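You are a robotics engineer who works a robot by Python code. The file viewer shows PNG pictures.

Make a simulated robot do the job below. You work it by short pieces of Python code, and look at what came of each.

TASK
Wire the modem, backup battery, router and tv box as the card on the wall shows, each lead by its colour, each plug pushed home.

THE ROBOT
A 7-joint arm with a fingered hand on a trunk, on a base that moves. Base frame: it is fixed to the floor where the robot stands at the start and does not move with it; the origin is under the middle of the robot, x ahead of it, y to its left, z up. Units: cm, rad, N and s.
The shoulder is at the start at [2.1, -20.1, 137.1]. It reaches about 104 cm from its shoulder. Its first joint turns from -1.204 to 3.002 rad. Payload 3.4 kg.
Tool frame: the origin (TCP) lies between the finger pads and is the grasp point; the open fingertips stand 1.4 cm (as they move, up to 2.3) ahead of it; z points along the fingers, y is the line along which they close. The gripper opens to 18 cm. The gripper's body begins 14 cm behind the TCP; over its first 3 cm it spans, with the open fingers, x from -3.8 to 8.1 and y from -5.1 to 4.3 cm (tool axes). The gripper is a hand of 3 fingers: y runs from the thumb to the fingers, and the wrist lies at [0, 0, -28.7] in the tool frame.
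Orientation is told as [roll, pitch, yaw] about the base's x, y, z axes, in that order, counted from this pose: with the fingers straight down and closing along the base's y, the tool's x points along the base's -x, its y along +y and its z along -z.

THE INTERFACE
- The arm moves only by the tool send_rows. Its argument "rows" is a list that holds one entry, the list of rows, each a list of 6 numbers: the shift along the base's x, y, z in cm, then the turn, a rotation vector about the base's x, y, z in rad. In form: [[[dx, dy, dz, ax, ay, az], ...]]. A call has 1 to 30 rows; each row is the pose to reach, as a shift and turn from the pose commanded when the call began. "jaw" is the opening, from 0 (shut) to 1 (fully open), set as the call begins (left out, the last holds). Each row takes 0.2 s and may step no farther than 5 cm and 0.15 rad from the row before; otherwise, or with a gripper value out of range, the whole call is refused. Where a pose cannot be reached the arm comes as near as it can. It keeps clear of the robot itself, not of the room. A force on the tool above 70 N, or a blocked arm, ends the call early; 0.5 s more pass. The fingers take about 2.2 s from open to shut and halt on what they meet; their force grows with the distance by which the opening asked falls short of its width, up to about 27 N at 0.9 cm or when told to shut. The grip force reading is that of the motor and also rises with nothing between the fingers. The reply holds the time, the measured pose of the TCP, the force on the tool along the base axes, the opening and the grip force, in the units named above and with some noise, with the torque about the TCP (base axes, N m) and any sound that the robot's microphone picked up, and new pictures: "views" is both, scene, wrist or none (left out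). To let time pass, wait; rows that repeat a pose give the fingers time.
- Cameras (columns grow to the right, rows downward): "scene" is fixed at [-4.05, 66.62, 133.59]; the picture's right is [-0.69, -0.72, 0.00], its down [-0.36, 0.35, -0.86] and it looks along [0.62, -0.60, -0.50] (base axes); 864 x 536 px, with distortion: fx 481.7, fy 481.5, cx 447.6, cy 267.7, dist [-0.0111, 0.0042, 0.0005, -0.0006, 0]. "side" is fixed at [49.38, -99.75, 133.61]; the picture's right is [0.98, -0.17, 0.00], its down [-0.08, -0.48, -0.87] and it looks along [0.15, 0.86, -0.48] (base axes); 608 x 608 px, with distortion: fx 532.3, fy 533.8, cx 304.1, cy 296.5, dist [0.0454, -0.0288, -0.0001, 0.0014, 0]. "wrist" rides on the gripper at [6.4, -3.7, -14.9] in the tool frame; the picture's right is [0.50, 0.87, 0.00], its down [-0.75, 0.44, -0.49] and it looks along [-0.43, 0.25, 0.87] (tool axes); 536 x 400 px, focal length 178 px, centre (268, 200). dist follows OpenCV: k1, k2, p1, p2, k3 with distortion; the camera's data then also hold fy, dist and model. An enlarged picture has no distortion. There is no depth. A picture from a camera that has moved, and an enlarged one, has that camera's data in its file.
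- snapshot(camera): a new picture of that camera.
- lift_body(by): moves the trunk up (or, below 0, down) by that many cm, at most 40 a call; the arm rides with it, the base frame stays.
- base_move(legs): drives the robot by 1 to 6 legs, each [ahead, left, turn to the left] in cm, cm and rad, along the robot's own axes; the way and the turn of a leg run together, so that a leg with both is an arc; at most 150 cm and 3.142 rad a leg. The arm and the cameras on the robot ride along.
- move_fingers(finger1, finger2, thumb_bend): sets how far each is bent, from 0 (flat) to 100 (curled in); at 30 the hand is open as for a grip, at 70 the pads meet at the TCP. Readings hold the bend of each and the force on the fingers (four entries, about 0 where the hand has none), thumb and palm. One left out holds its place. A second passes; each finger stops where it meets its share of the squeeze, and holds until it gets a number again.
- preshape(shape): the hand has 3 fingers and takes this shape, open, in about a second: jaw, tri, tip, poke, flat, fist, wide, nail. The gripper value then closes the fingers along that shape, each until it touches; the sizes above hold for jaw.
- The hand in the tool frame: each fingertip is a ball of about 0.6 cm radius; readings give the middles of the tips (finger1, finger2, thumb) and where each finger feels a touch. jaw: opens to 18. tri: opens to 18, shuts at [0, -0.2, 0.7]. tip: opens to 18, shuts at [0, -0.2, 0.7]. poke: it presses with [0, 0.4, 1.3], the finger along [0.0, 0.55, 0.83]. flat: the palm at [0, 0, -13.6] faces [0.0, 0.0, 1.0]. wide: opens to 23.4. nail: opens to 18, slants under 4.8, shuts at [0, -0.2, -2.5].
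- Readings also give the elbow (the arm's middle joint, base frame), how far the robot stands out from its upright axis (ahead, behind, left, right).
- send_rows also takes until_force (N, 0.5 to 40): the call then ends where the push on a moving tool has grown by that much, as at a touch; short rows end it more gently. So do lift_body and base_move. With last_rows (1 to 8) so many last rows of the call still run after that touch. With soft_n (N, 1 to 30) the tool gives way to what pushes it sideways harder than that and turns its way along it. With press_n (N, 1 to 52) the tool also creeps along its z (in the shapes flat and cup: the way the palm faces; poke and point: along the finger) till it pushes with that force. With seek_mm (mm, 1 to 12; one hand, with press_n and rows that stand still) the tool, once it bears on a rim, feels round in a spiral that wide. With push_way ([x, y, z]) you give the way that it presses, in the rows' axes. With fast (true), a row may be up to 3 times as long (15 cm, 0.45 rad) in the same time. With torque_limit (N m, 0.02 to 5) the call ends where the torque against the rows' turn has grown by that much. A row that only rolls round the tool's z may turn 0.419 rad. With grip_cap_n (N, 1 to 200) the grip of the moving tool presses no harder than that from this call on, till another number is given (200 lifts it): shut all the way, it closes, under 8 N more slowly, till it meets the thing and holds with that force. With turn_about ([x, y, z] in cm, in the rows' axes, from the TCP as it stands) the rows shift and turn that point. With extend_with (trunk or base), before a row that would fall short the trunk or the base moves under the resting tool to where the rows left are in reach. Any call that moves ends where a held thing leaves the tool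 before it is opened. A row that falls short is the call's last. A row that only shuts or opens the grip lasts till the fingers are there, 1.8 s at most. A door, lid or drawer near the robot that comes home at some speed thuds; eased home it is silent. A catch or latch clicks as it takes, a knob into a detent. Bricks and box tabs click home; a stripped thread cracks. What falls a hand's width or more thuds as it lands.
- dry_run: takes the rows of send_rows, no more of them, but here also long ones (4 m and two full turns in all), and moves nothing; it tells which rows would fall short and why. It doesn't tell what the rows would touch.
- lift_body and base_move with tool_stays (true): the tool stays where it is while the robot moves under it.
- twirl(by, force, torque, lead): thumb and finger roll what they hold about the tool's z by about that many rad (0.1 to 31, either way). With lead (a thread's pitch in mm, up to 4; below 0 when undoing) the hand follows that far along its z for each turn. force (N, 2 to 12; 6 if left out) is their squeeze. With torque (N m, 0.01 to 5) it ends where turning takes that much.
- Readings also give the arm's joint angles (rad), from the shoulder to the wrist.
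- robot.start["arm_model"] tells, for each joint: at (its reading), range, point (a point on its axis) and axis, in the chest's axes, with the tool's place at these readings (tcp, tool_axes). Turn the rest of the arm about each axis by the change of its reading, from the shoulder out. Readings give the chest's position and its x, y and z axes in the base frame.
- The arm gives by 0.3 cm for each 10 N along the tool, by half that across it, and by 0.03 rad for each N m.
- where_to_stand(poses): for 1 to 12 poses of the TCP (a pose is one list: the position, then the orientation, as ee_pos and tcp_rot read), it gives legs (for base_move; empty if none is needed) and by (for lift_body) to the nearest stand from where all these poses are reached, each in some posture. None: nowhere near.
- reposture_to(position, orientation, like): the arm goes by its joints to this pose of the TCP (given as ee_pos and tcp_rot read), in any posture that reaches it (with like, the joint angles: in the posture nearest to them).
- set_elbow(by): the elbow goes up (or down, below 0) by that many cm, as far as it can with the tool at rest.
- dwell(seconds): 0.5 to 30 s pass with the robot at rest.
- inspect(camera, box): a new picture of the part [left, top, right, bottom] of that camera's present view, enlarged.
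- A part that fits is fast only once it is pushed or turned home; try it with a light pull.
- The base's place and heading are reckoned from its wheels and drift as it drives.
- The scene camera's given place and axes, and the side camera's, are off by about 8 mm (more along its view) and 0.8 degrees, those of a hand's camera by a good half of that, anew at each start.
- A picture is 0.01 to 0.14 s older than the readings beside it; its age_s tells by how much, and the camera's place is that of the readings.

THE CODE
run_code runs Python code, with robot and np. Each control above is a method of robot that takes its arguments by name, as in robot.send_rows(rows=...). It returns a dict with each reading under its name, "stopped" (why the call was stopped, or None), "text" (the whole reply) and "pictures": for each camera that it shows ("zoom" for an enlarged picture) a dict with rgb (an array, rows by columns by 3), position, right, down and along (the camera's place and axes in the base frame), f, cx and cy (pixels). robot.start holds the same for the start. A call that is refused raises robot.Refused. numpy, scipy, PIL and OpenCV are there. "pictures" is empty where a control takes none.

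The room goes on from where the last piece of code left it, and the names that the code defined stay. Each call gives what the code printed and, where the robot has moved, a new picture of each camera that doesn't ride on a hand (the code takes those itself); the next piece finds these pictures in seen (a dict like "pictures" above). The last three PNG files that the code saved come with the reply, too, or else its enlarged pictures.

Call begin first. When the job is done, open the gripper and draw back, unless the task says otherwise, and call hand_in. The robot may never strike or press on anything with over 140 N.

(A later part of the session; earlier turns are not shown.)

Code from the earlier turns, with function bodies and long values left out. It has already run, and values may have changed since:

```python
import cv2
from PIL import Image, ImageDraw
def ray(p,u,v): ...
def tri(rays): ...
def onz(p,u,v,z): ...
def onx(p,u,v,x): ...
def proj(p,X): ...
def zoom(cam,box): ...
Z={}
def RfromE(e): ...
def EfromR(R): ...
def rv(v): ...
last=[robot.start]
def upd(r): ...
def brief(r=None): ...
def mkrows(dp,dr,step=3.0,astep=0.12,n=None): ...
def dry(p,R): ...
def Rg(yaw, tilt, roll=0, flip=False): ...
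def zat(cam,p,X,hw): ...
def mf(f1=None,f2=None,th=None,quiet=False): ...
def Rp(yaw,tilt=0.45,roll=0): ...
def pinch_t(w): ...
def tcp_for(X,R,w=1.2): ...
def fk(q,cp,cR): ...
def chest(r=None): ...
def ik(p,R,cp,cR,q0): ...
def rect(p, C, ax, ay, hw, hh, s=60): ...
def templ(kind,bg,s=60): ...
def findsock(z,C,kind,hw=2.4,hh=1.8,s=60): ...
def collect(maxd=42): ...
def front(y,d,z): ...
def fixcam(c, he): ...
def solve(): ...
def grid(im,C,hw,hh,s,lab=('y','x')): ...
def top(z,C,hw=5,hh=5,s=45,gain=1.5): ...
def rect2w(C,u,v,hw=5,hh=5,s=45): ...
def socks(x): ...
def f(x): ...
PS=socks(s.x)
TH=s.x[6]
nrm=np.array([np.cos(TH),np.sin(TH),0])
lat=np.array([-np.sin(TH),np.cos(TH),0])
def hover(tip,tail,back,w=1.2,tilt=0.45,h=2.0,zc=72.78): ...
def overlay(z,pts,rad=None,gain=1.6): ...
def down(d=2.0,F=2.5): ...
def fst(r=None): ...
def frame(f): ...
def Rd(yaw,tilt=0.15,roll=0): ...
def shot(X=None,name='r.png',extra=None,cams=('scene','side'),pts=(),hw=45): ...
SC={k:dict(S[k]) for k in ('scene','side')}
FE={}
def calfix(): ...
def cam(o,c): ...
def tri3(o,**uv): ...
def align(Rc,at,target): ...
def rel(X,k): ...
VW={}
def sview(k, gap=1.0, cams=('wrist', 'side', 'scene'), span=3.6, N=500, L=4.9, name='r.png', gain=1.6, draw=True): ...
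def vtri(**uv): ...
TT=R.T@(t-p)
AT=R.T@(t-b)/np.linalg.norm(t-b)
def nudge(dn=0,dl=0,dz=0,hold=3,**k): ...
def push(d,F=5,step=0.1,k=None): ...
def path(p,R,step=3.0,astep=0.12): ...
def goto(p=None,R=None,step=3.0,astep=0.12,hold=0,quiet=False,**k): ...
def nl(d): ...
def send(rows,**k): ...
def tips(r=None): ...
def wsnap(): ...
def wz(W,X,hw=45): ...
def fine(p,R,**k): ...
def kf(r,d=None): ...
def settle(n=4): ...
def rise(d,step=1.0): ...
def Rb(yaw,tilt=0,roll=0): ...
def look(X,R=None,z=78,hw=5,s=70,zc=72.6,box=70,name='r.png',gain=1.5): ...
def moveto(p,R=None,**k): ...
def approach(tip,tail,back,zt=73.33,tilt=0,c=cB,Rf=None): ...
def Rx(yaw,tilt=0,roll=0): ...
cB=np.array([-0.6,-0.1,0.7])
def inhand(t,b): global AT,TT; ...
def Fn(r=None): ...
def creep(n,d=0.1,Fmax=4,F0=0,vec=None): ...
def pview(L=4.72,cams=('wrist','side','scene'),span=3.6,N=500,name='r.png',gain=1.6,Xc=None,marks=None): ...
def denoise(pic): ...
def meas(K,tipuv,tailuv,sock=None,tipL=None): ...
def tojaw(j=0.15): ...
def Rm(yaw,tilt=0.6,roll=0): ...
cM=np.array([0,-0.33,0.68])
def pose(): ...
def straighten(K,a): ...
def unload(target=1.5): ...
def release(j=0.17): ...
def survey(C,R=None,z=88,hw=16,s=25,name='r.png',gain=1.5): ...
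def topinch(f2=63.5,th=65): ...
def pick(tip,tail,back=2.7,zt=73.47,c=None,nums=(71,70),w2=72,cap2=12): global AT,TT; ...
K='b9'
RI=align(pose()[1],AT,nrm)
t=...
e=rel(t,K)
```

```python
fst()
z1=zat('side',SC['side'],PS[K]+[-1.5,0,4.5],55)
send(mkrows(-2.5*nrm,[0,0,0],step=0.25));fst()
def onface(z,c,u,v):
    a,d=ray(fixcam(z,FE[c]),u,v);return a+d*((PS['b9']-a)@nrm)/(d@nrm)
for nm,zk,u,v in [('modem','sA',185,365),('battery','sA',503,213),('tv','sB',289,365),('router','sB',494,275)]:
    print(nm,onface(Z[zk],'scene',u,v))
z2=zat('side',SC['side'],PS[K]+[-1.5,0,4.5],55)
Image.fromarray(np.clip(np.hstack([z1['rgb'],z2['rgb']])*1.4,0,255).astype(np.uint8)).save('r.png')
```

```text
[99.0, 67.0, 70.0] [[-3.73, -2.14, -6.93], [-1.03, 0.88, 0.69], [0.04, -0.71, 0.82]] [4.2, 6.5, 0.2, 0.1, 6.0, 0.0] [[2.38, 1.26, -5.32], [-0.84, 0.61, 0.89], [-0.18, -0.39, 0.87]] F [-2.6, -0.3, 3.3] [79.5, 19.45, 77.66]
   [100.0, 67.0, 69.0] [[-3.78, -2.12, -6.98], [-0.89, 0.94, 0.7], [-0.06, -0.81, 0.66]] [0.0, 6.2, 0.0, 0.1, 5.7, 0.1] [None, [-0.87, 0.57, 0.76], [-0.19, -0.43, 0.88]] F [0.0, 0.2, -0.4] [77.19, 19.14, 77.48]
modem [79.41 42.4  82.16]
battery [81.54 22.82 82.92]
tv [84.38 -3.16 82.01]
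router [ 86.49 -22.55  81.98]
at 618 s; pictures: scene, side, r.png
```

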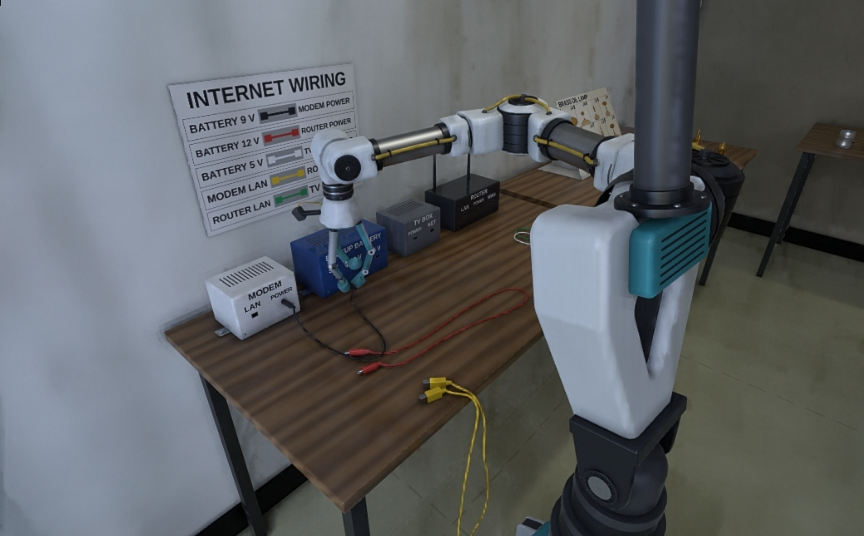

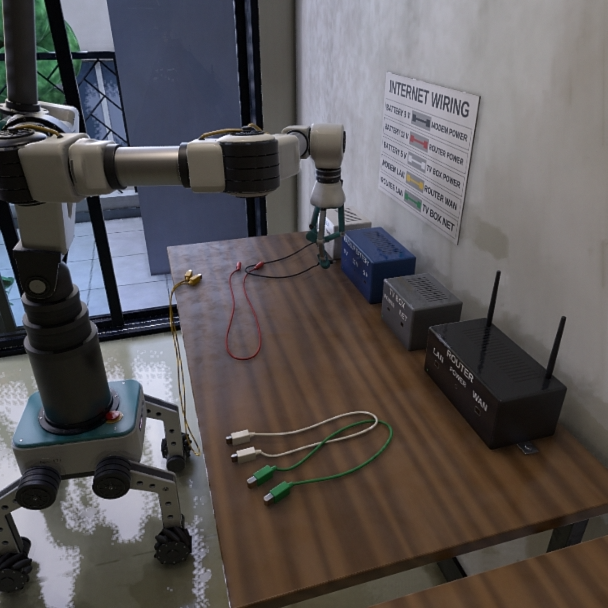

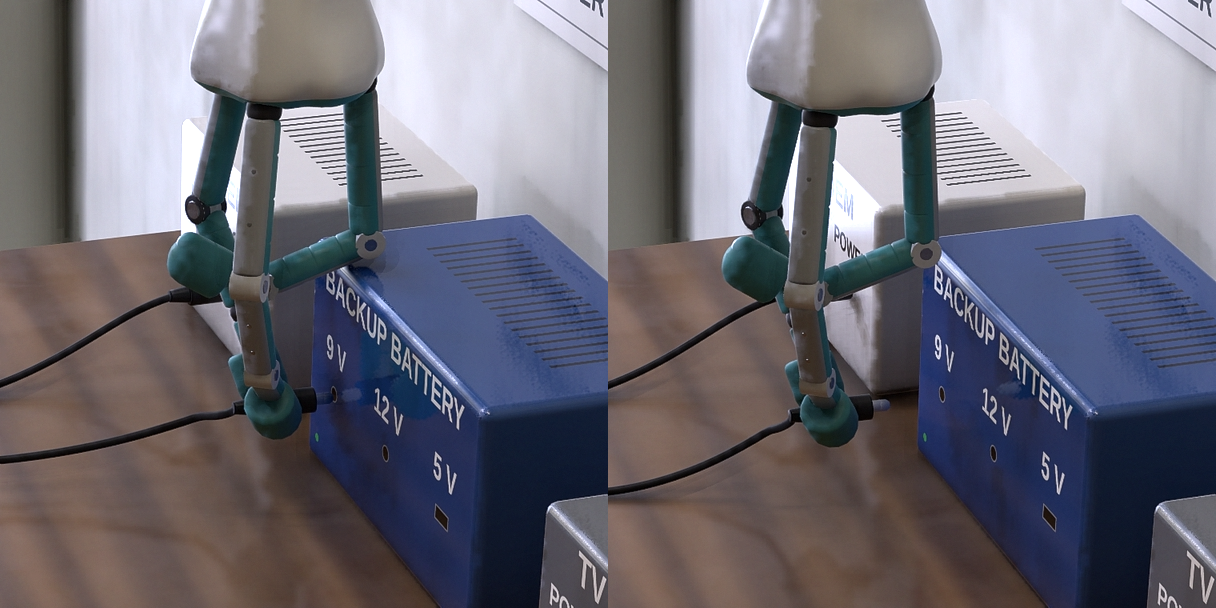

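```python
def setdown(X,yaw,zt=73.45,op=(63.5,65)):
    p,R=pose();a=R@AT;R=align(R,AT,np.array([np.cos(yaw),np.sin(yaw),0]))
    q=np.array([X[0],X[1],0.])-R@cB;q[2]=zt
    moveto(q+[0,0,2.0],R,step=1);moveto(q,R,step=0.3);fst()
    mf(None,*op,quiet=True);rise(4)
setdown([73.5,18],TH)
rise(5,2);moveto([68,17,84],None)
r=upd(robot.preshape(shape='fist'));send([[0]*6]*3);fst()
for i in range(3): mf(None,63.5,65,quiet=True);fst()
send([[0]*6]*5,grip_cap_n=6);fst()
p,R=pose();z2=zat('side',SC['side'],p+[0,0,6],70);W=wsnap();z1=wz(W,p,90)
Image.fromarray(np.hstack([z2['rgb'],cv2.resize(z1['rgb'],(815,608))])).save('r.png')
```

```text
t 619.1 p [74.27, 18.28, 75.45] e [0.005, 0.017, -2.645] F [0.0, 0.2, 1.5] w 7.28 gf 5.9 ff [0.0, 6.2, 0.0, 0.0, 5.7, 0.0] stop None
t 621.2 p [74.29, 18.28, 73.61] e [0.005, 0.013, -2.653] F [-0.7, 0.2, 3.7] w 7.28 gf 7.2 ff [0.0, 6.8, 0.0, 0.1, 7.1, 0.1] stop None
   [100.0, 67.0, 69.0] [[-3.78, -2.12, -6.98], [-0.89, 0.94, 0.7], [-0.06, -0.81, 0.66]] [0.0, 6.8, 0.0, 0.1, 7.1, 0.1] [None, [-0.81, 0.52, 0.81], [-0.26, -0.53, 0.88]] F [-0.7, 0.2, 3.7] [74.29, 18.28, 73.61]
t 626.3 p [68.36, 17.14, 83.96] e [0.006, 0.016, -2.657] F [0.0, -0.8, 0.2] w 7.13 gf 0.0 ff [0.0, 0.1, 0.0, 0.0, 0.1, 0.0] stop None
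   [100.0, 100.0, 70.0] [[-2.5, -1.3, -18.7], [3.59, -3.51, -7.0], [-0.03, 5.0, -0.9]] [0.0, 0.0, 0.0, 0.0, 0.0, 0.0] None F [0.2, -0.6, 0.7] [68.35, 17.14, 83.98]
   [100.0, 89.0, 73.0] [[-2.47, -1.23, -18.7], [2.96, -1.95, -3.75], [0.06, 5.33, -1.89]] [0.0, 0.1, 0.0, 0.0, 0.0, 0.1] None F [-0.3, -0.1, -0.6] [68.35, 17.15, 83.97]
   [100.0, 74.0, 74.0] [[-2.47, -1.23, -18.7], [-0.06, 0.01, -0.86], [0.04, 2.6, -0.36]] [0.0, 0.0, 0.0, 0.0, 0.0, 0.0] None F [0.2, -0.5, -1.1] [68.35, 17.14, 83.98]
   [100.0, 65.0, 73.0] [[-2.47, -1.23, -18.7], [-1.61, 0.93, 0.33], [0.06, -0.37, 0.49]] [0.0, 0.0, 0.0, 0.0, 0.0, 0.1] None F [-0.9, -0.6, -0.8] [68.35, 17.14, 83.98]
   [100.0, 63.0, 65.0] [[-2.47, -1.23, -18.7], [-1.82, 1.11, 0.68], [0.03, -1.84, 0.69]] [0.1, 0.1, 0.1, 0.1, 0.1, 0.0] None F [0.4, -0.6, 0.2] [68.35, 17.14, 83.98]
at 635 s; pictures: scene, side, r.png
```

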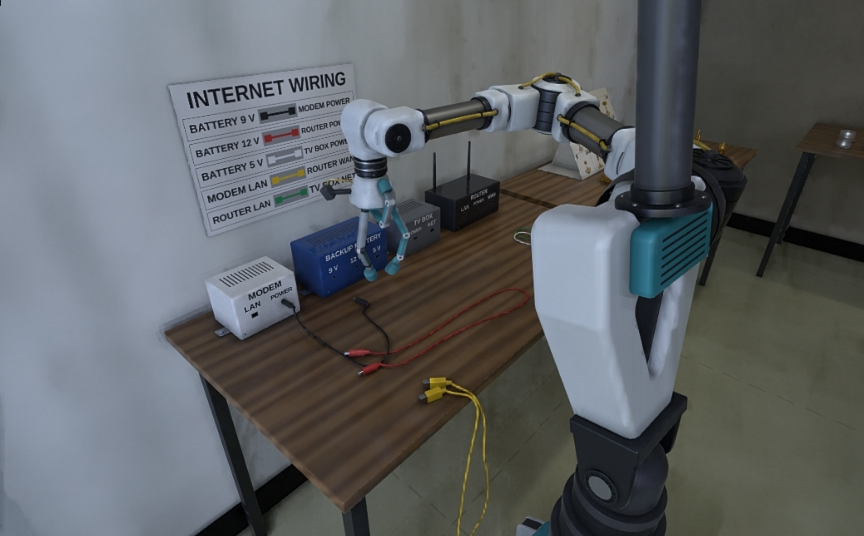

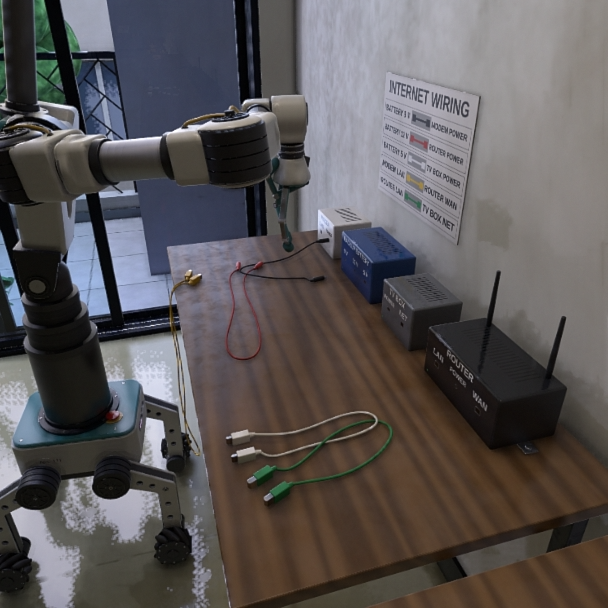

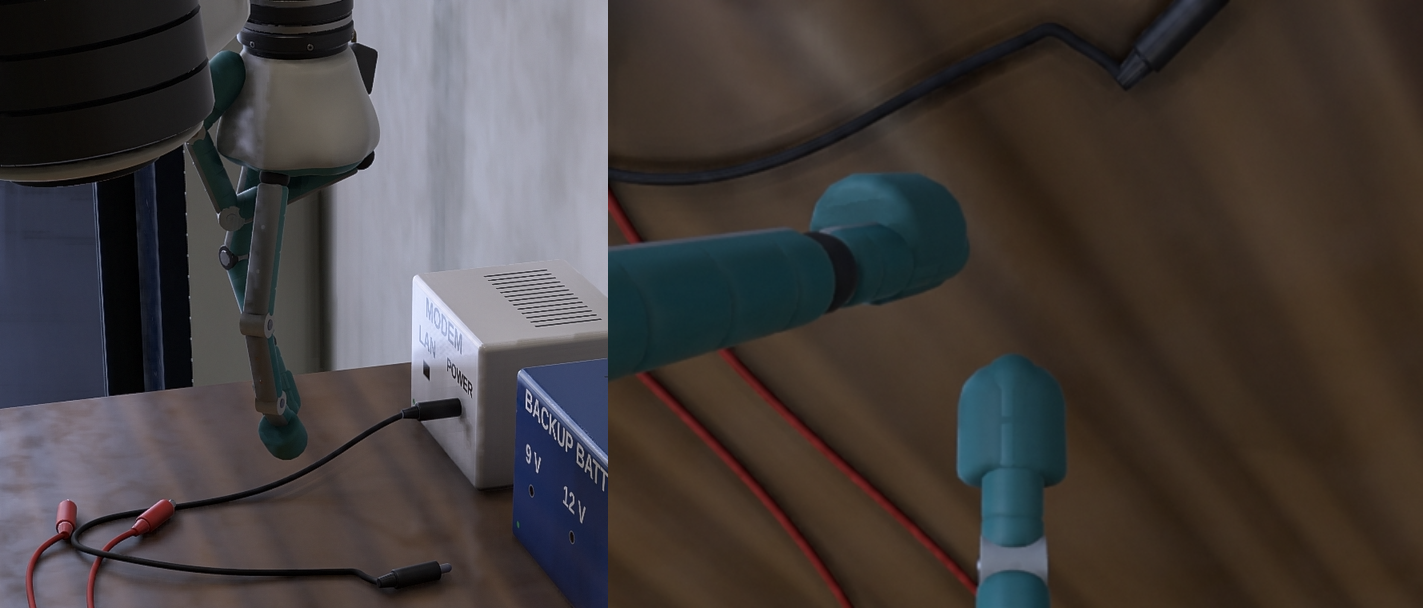

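```python
zz,C,im=look([73.5,18],Rb(0.1))
```

```text
t 639.5 p [71.08, 12.82, 78.07] e [0.0, 0.0, -2.549] F [-0.7, -0.9, 0.0] w 18.06 gf 0.0 ff [0.0, 0.0, 0.1, 0.0, 0.1, 0.1] stop None
at 639 s; pictures: scene, side, r.png
```

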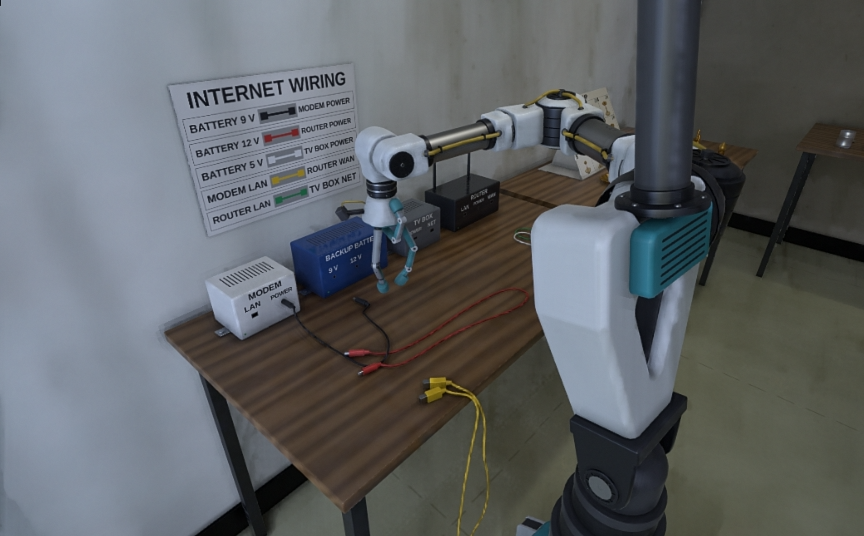

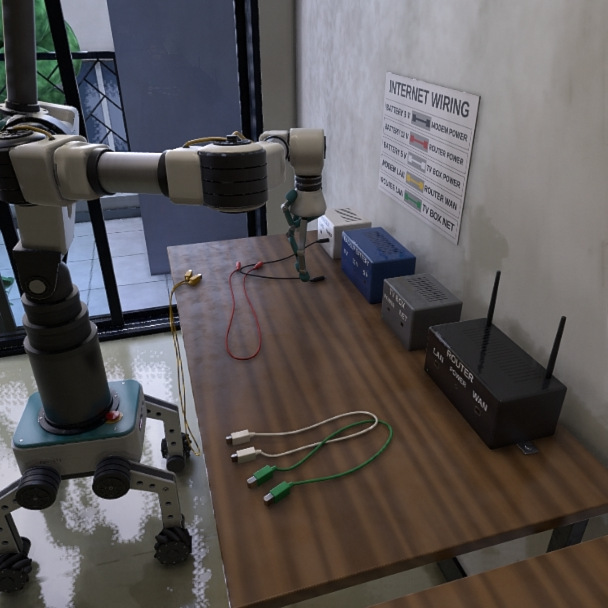

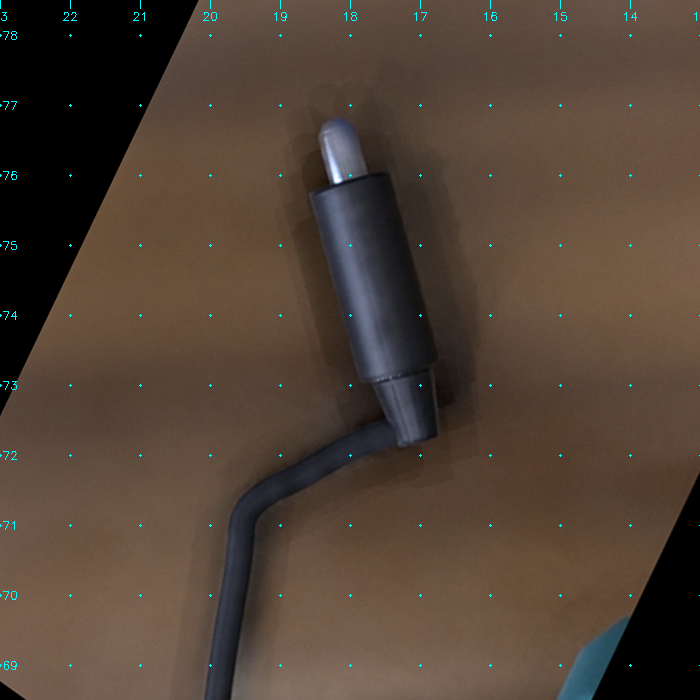

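```python
pick((76.82,18.25),(72.2,17.03),back=2.55)
K='b9';AT=np.array([0.92,0.39,0.0]);RI=align(pose()[1],AT,nrm)
rise(3.5);moveto(PS[K]-2.8*nrm-RI@TT,RI,step=1);settle(2);sview(K,2.8,L=4.75,span=4.2)
```

```text
t 644.4 p [75.08, 17.88, 73.42] e [-0.001, 0.0, -2.393] F [-0.7, -0.5, 1.0] w 18.06 gf 0.0 ff [0.0, 0.0, 0.0, 0.0, 0.0, 0.0] stop None
   [100.0, 63.0, 65.0] [[-2.47, -1.23, -18.7], [-1.82, 1.11, 0.68], [0.03, -1.84, 0.69]] [0.0, 0.0, 0.0, 0.0, 0.0, 0.0] None F [-0.7, -0.5, 1.0] [75.08, 17.88, 73.42]
   [100.0, 66.0, 70.0] [[-2.47, -1.23, -18.7], [-1.23, 0.89, 0.79], [0.03, -0.83, 0.77]] [0.0, 3.0, 0.0, 0.0, 3.0, 0.0] [None, [-0.88, 0.46, 0.95], [-0.2, -0.43, 0.85]] F [0.3, 1.0, 0.2] [75.08, 17.88, 73.44]
   [100.0, 66.0, 70.0] [[-2.47, -1.23, -18.7], [-1.35, 0.98, 0.78], [0.02, -0.6, 0.73]] [0.1, 3.9, 0.1, 0.1, 4.0, 0.1] [None, [-1.02, 0.65, 0.92], [-0.3, -0.32, 0.78]] F [-0.6, 0.4, 0.8] [75.08, 17.88, 73.44]
   [100.0, 66.0, 70.0] [[-2.47, -1.23, -18.7], [-1.35, 0.98, 0.78], [0.02, -0.6, 0.73]] [0.0, 3.6, 0.1, 0.1, 3.6, 0.1] [None, [-0.98, 0.53, 0.88], [-0.23, -0.31, 0.77]] F [-0.2, 0.3, -0.4] [75.09, 17.93, 74.52]
   [100.0, 66.0, 70.0] [[-2.47, -1.23, -18.7], [-1.07, 1.03, 0.84], [0.01, -0.65, 0.74]] [0.0, 5.6, 0.0, 0.0, 5.2, 0.0] [None, [-0.89, 0.57, 0.89], [-0.25, -0.28, 0.86]] F [0.0, -0.5, 0.1] [75.09, 17.93, 74.53]
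t 653.2 p [77.31, 19.54, 77.69] e [0.008, -0.002, -2.629] F [-0.3, 0.6, -0.3] w 18.16 gf 5.3 ff [0.0, 5.6, 0.1, 0.0, 5.2, 0.1] stop None
wrist socket seen at [ 0.  -0.2 -0.2] 0.68 False
side socket seen at [ 0.   -0.08  0.02] 0.82 True
scene socket seen at [ 0.    0.03 -0.01] 0.14 False
at 655 s; pictures: scene, side, r.png
```

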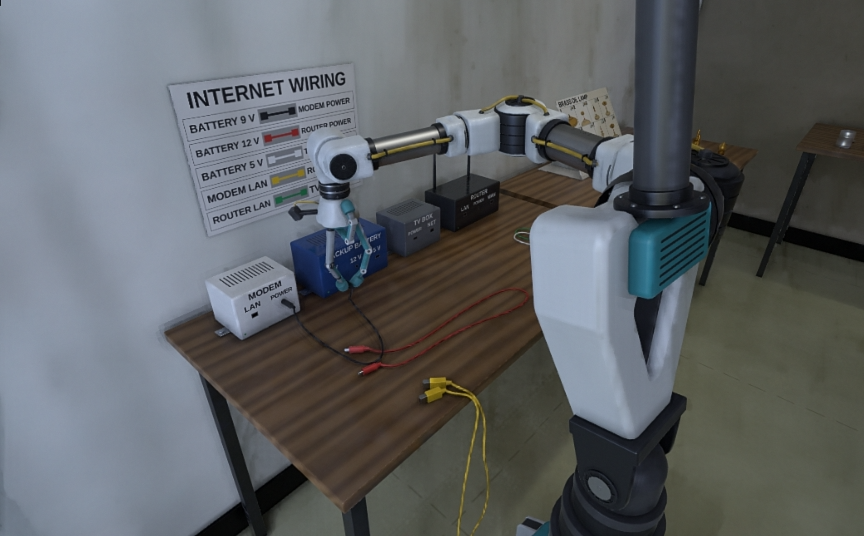

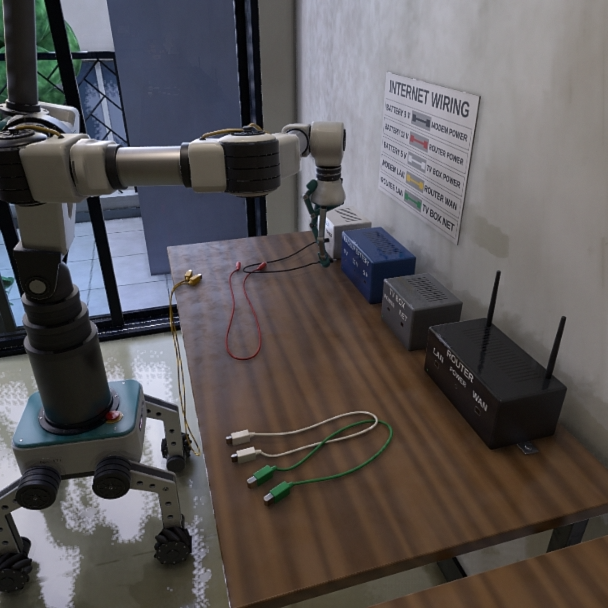

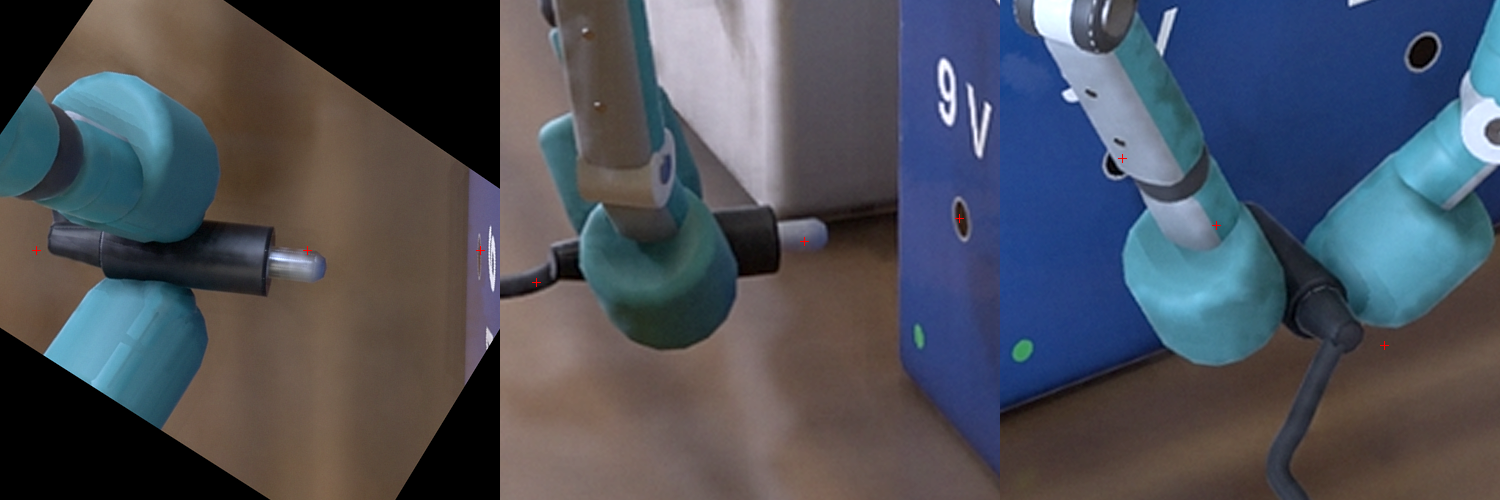

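```python
t,b=meas(K,dict(wrist=(326,267),side=(827,234)),dict(wrist=(49,238),side=(552,262),scene=(1346,337)),dict(wrist=(479,254),side=(962,219)))
def realign(K,gap=2.3,L=4.75,span=4.2):
    global RI
    RI=align(pose()[1],AT,nrm);moveto(PS[K]-gap*nrm-RI@TT,RI,step=0.3,hold=1);sview(K,gap,L=L,span=span)
realign(K)
```

```text
tip [-2.48 -0.16  0.17] [0.02, 0.02] tail [-7.17  0.42  0.15] [0.06, 0.01, 0.06] yaw,pitch deg [-6.97  0.3 ]
tip [1.89 1.37 0.86] dir [ 0.87  0.5  -0.  ] len 4.73
t 655.9 p [77.57, 19.42, 77.51] e [0.0, -0.002, -2.509] F [0.2, -0.4, 0.0] w 18.16 gf 6.0 ff [0.1, 5.6, 0.1, 0.0, 5.3, 0.0] stop None
wrist socket seen at [-0.   -0.2  -0.33] 0.78 True
side socket seen at [ 0.   -0.09  0.02] 0.84 True
scene socket seen at [-0.    0.02 -0.  ] 0.38 False
at 657 s; pictures: scene, side, r.png
```

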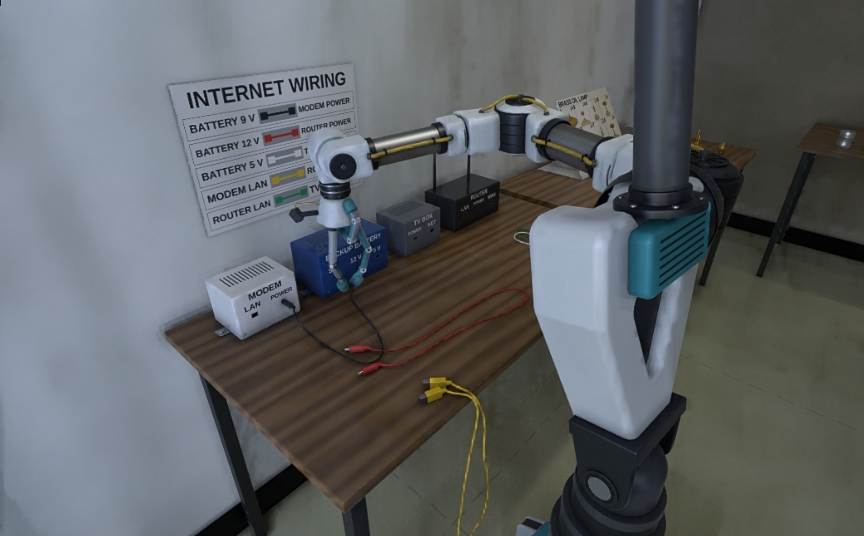

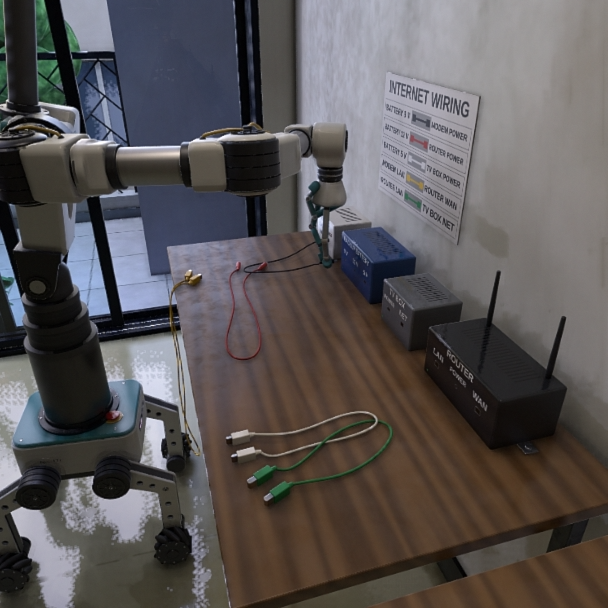

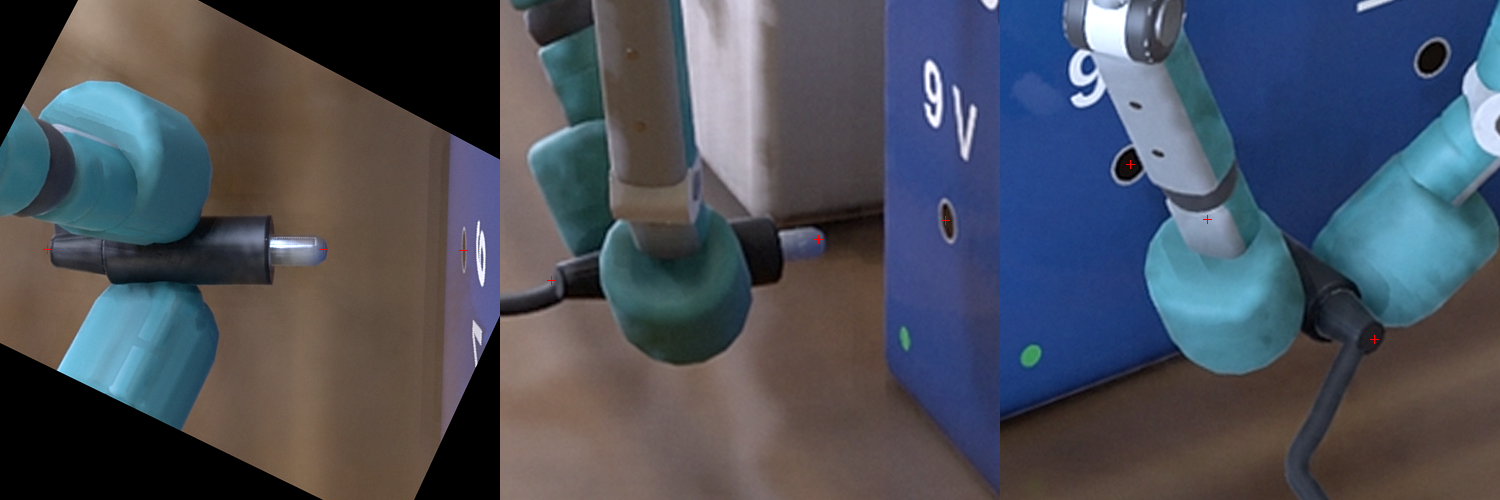

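```python
t,b=meas(K,dict(wrist=(328,251),side=(826,241)),dict(wrist=(50,250),side=(558,281),scene=(1371,339)),dict(wrist=(464,250),side=(948,221),scene=(1128,165)))
e=rel(t,K);nudge(-e[0]-0.3,-e[1],-e[2])
creep(11,0.1,4.3);sview(K,-0.5,L=4.75,draw=False)
```

```text
tip [-2.22 -0.03 -0.02] [0.0, 0.0] tail [-6.99 -0.01 -0.01] [0.02, 0.02, 0.01] yaw,pitch deg [-0.15 -0.06]
tip [1.93 1.41 0.88] dir [ 0.86  0.5  -0.  ] len 4.78
t 658.9 p [79.31, 19.73, 77.65] e [0.0, -0.002, -2.509] F [-0.5, -0.6, -0.5] w 18.16 gf 4.8 ff [0.1, 5.7, 0.0, 0.0, 5.2, 0.0] stop None
0.1 F [ 0.17  0.66 -0.17] [[-1.1, 1.0, 0.79], [0.01, -0.65, 0.74]] [0.0, 5.7, 5.3]  
0.2 F [ 0.18 -0.35 -0.01] [[-1.1, 1.0, 0.79], [0.01, -0.65, 0.74]] [0.1, 5.6, 5.2]  
0.3 F [ 0.2  -0.04  0.1 ] [[-1.1, 1.0, 0.79], [0.01, -0.65, 0.74]] [0.0, 5.5, 5.1]  
0.4 F [0.34 0.19 0.36] [[-1.07, 0.87, 0.8], [0.01, -0.65, 0.74]] [0.0, 5.1, 5.1]  
0.5 F [-0.54 -0.15 -0.27] [[-1.07, 0.87, 0.8], [0.01, -0.65, 0.74]] [0.0, 5.2, 5.1]  
0.6 F [-1.37  0.53 -0.25] [[-1.07, 0.87, 0.8], [0.01, -0.65, 0.74]] [0.0, 4.9, 5.2]  
0.7 F [-2.2   0.26  0.01] [[-1.07, 0.87, 0.8], [0.01, -0.65, 0.74]] [0.1, 4.9, 5.4]  
0.8 F [-2.87  0.61  0.33] [[-1.07, 0.87, 0.8], [0.01, -0.65, 0.74]] [0.1, 4.9, 5.4]  
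0.9 F [-4.06  0.57 -0.06] [[-1.07, 0.87, 0.8], [0.01, -0.65, 0.74]] [0.0, 4.7, 5.4]  
1.0 F [-4.65  0.78  0.4 ] [[-1.12, 0.79, 0.83], [0.01, -0.65, 0.74]] [0.0, 4.6, 5.5]  
wrist socket seen at [-0.    0.6   0.38] 0.06 False
side socket seen at [-0.   -0.1   0.03] 0.31 False
scene socket seen at [0.   0.1  0.74] 0.18 False
at 667 s; pictures: scene, side, r.png
```

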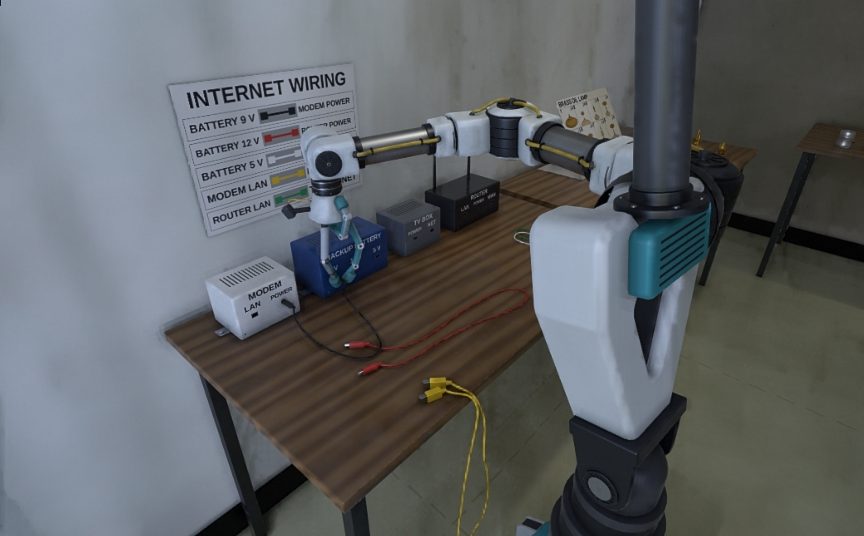

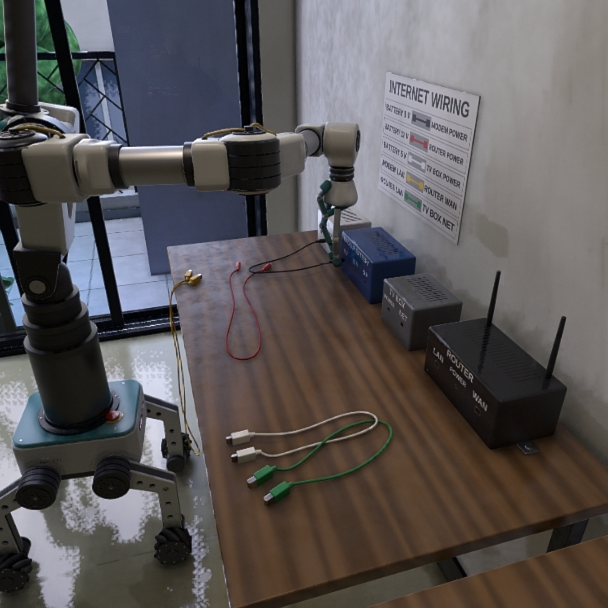

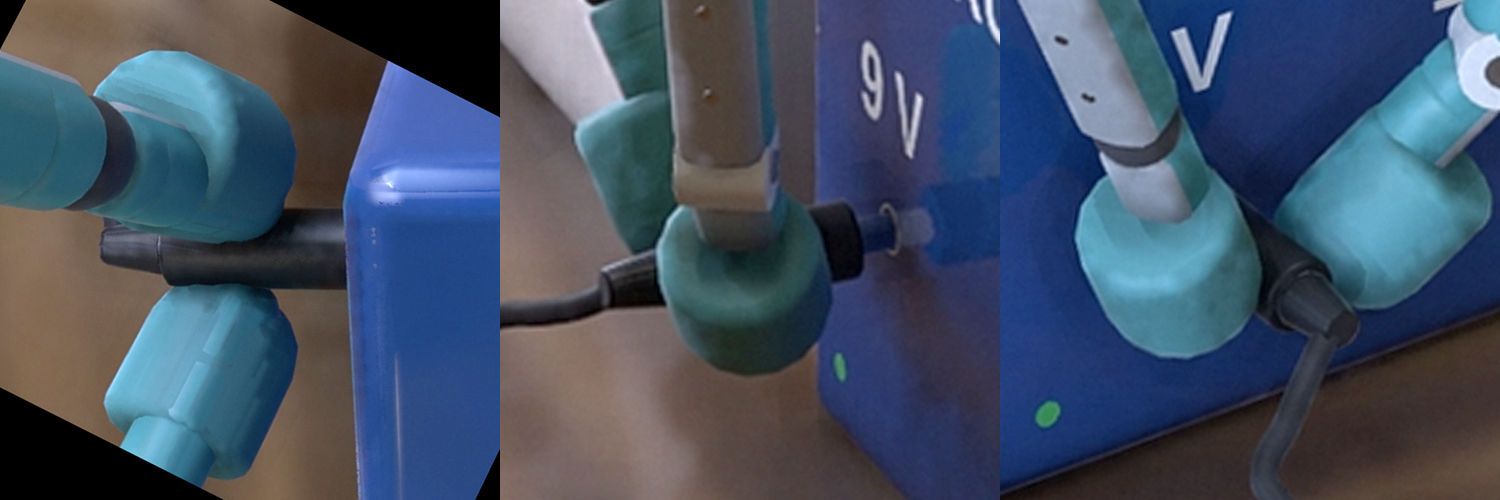

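```python
def letgo(back=0.25,op=(62,62)):
    send([list(np.r_[-back*nrm,0,0,0])]*3);print(Fn())
    mf(None,*op,quiet=True);fst()
    moveto(pose()[0]+[0,0,3]-0.3*nrm,None,step=0.7);moveto(pose()[0]+[0,0,6]-8*nrm,None,step=2)
def tojaw(j=0.15):
    upd(robot.preshape(shape='jaw'));send([[0]*6]*3);send([[0]*6]*3,jaw=j,grip_cap_n=6);fst()
def hover3(K,d=2.7,tilt=0.72,L=4.75,gap=-0.4,j=0.15):
    tojaw(j);R=Rm(TH,tilt);G=PS[K]-d*nrm-[0,0,0.25]
    moveto(G-R@cM+[0,0,6]-4*nrm,R);settle(2);moveto(G-R@cM+[0,0,3.0]-0.8*nrm,R,step=1);print(last[0]['joint angles'])
    sview(K,gap,L=L)
letgo();hover3(K)
```

```text
[-1.59  0.71  0.35]
   [100.0, 62.0, 62.0] [[-2.47, -1.23, -18.7], [-2.11, 1.2, 0.72], [0.02, -2.39, 0.73]] [0.0, 0.0, 0.0, 0.0, 0.0, 0.0] None F [-0.2, 0.3, 1.0] [80.14, 19.67, 77.6]
t 670.3 p [79.82, 19.67, 80.48] e [0.0, -0.003, -2.509] F [-0.8, -0.6, -0.4] w 18.09 gf 0.1 ff [0.0, 0.1, 0.0, 0.0, 0.1, 0.0] stop None
t 671.8 p [71.66, 18.84, 86.47] e [0.0, -0.002, -2.509] F [0.6, -0.6, 0.3] w 18.09 gf 0.1 ff [0.0, 0.0, 0.1, 0.1, 0.0, 0.1] stop None
   [64.0, 64.0, 64.0] [[1.73, 0.99, 0.73], [-1.74, 1.05, 0.62], [0.01, -1.97, 0.65]] [0.0, 0.0, 0.0, 0.0, 0.0, 0.1] None F [0.2, 0.5, 0.5] [71.66, 18.85, 86.48]
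t 682.1 p [75.11, 19.12, 83.04] e [0.003, -0.722, 0.109] F [-0.2, -0.4, -0.3] w 2.75 gf 0.0 ff [0.1, 0.1, 0.0, 0.1, 0.0, 0.0] stop None
t 685.1 p [78.15, 19.55, 79.72] e [-0.001, -0.717, 0.108] F [-0.1, 0.2, 0.2] w 2.75 gf 0.0 ff [0.1, 0.1, 0.0, 0.0, 0.0, 0.1] stop None
[1.918, 0.469, -2.075, 2.131, 0.679, -1.229, 0.278]
wrist socket seen at [-0.   -0.12 -0.14] 0.16 False
side socket seen at [-0.   -0.1   0.03] 0.26 False
scene socket seen at [0.   0.01 0.01] 0.56 False
at 686 s; pictures: scene, side, r.png
```

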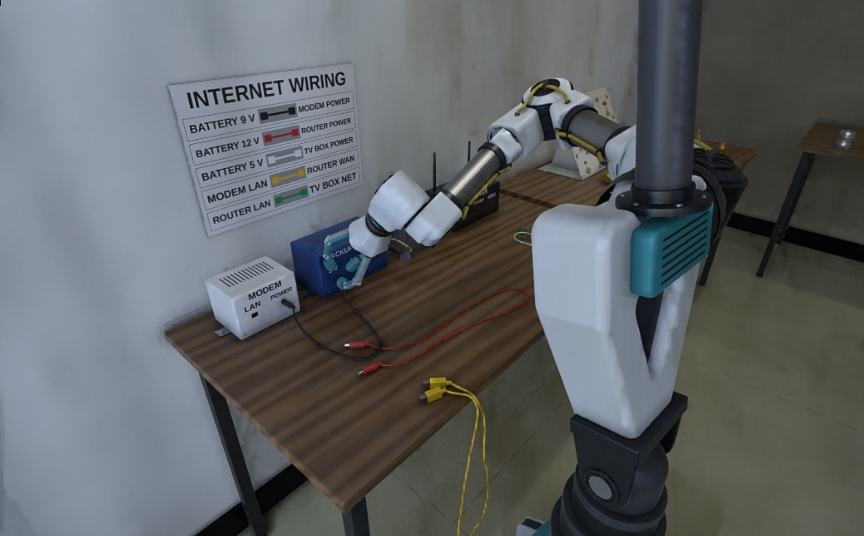

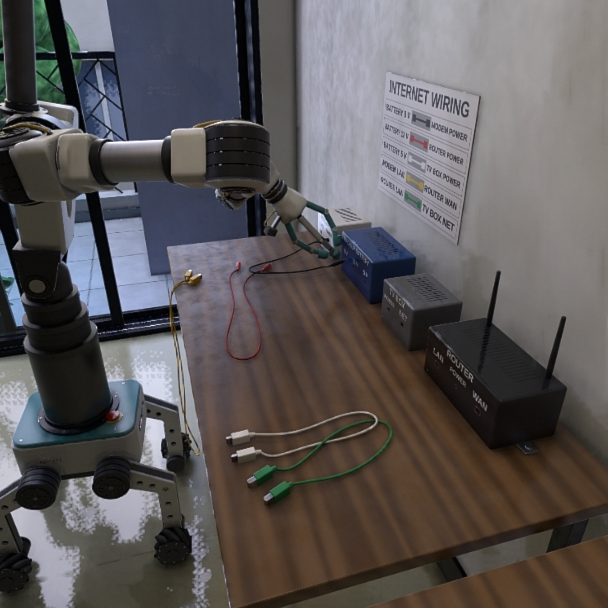

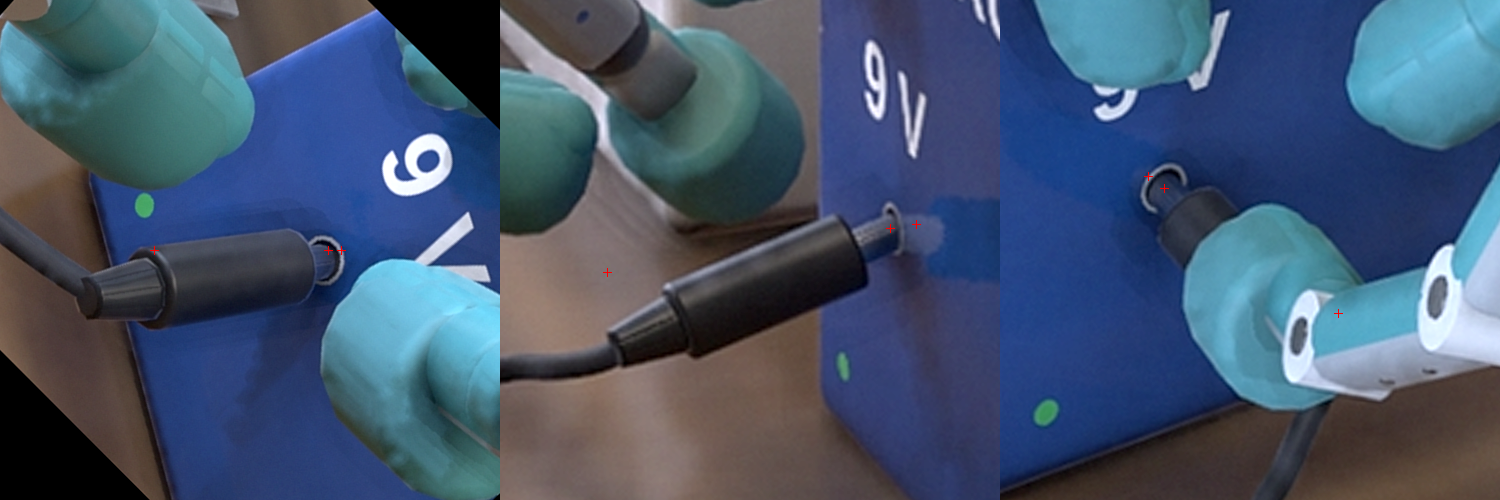

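```python
def mrays(K,uv,sock):
    out=[]
    for c,(u,v) in uv.items():
        V,x0=VW[c];a,d=ray(V,u-x0,v)
        if c in sock:
            a2,d2=ray(V,sock[c][0]-x0,sock[c][1]);e=PS[K]-a2;a=a+e-d2*(e@d2)
        out.append((a,d))
    return out
def grip3(K,tailuv,sock,fromtail=1.65,tilt=0.7,cap=6):
    global A3
    b,e=tri(mrays(K,tailuv,sock));a=(PS[K]-b);L=np.linalg.norm(a);a/=L;A3=a
    print('tail',rel(b,K),e,'out',round(L,2),np.degrees([np.arctan2(a@lat,a@nrm),np.arcsin(a[2])]))
    R=rv(np.cross(nrm,a))@Rm(TH,tilt);G=b+fromtail*a
    moveto(G-R@cM+[0,0,2.2]-0.4*nrm,R,step=0.7,astep=0.08);moveto(G-R@cM,R,step=0.4,hold=1);fst()
    r=send([[0]*6]*4,jaw=0.0,grip_cap_n=cap);fst();print(Fn())
grip3(K,dict(wrist=(88,298),side=(615,349)),dict(wrist=(324,260),side=(893,229)),tilt=0.66)
sview(K,-0.3,L=4.75,draw=False)
```

```text
tail [-4.33 -0.11 -1.17] [0.01, 0.01] out 4.49 [ 1.46 15.12]
t 686.8 p [78.34, 19.56, 78.47] e [0.005, -0.922, 0.128] F [-0.8, -0.2, 0.6] w 2.75 gf 0.2 ff [0.0, 0.0, 0.0, 0.0, 0.0, 0.0] stop None
t 688.5 p [78.81, 19.69, 76.3] e [-0.012, -0.918, 0.141] F [-0.5, 0.1, 0.1] w 2.75 gf 0.1 ff [0.0, 0.1, 0.0, 0.0, 0.0, 0.0] stop None
   [64.0, 64.0, 64.0] [[1.73, 0.99, 0.73], [-1.74, 1.05, 0.62], [0.01, -1.97, 0.65]] [0.0, 0.1, 0.0, 0.0, 0.0, 0.0] None F [-0.5, 0.1, 0.1] [78.81, 19.69, 76.3]
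   [70.0, 70.0, 70.0] [[0.57, 0.26, 0.8], [-0.55, 0.31, 0.84], [-0.05, -0.69, 0.81]] [0.1, 0.1, 0.0, 0.0, 0.1, 0.0] None F [-0.8, 0.7, 1.3] [78.83, 19.7, 76.31]
[-0.33 -0.03 -0.14]
wrist socket seen at [ 0.   -0.32  0.57] 0.11 False
side socket seen at [-0.   -0.09  0.02] 0.81 True
scene socket seen at [0.   0.16 0.62] 0.15 False
at 691 s; pictures: scene, side, r.png
```

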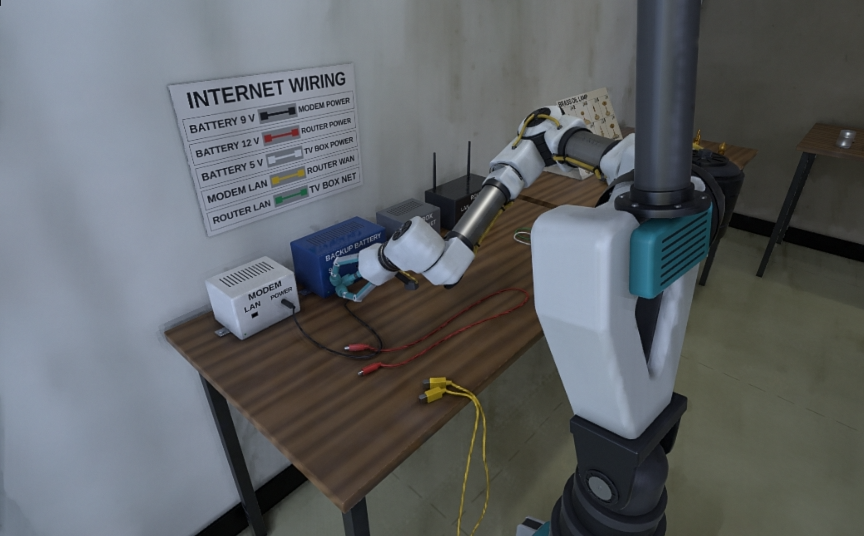

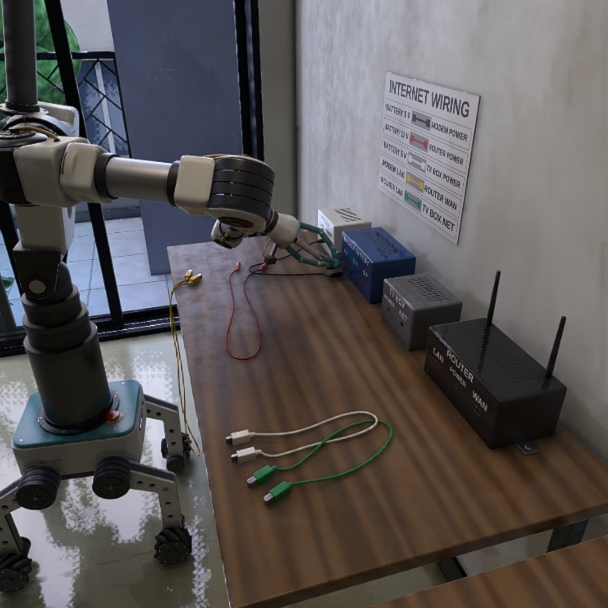

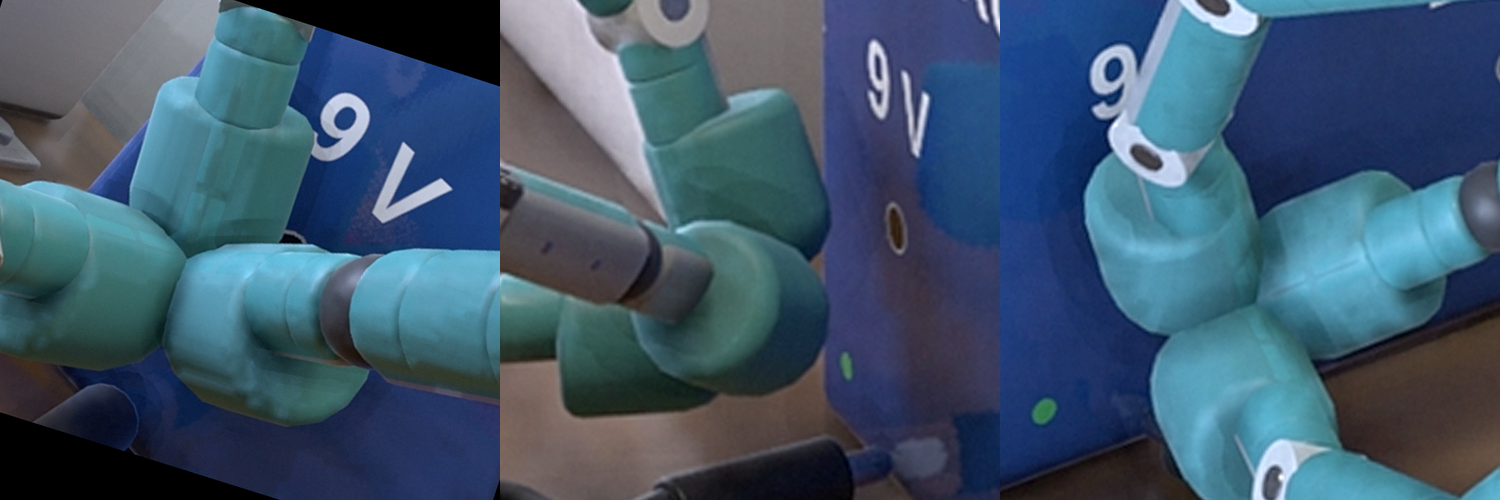

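```python
moveto(pose()[0]+[0,0,3]-3*nrm,None,step=1);moveto([71,18,85],Rm(TH,0.2))
def topinch(f2=63.5,th=65):
    send([[0]*6],grip_cap_n=6)
    upd(robot.preshape(shape='fist'));send([[0]*6]*3)
    for i in range(3): mf(None,f2,th,quiet=True)
    send([[0]*6]*5);fst()
topinch()
moveto([71,16,84],Rb(0.1))
zz,C,im=look([78,19.5],Rb(0.1))
```

```text
t 692.8 p [75.86, 19.3, 79.43] e [-0.012, -0.918, 0.141] F [-0.1, -0.5, 0.6] w 0.01 gf 6.6 ff [0.0, 0.1, 0.0, 0.1, 0.0, 0.0] stop None
t 694.5 p [71.12, 18.18, 84.81] e [0.001, -0.201, 0.113] F [-0.3, 0.5, 0.1] w 0.01 gf 6.0 ff [0.1, 0.1, 0.0, 0.0, 0.0, 0.0] stop None
   [100.0, 100.0, 73.0] [[-4.05, -3.15, -10.79], [3.11, -1.77, -13.86], [0.07, 9.01, -5.55]] [0.1, 0.0, 0.0, 0.1, 0.0, 0.1] None F [0.2, 0.3, -0.4] [71.12, 18.14, 84.77]
t 708.6 p [71.21, 15.95, 84.12] e [-0.005, -0.001, -2.553] F [-0.3, 0.1, 0.5] w 12.22 gf 0.1 ff [0.0, 0.0, 0.0, 0.0, 0.0, 0.0] stop None
t 712.7 p [75.73, 14.29, 77.92] e [0.002, 0.002, -2.553] F [-0.8, -0.4, -0.7] w 12.22 gf 0.1 ff [0.0, 0.0, 0.0, 0.0, 0.1, 0.0] stop None
at 713 s; pictures: scene, side, r.png
```

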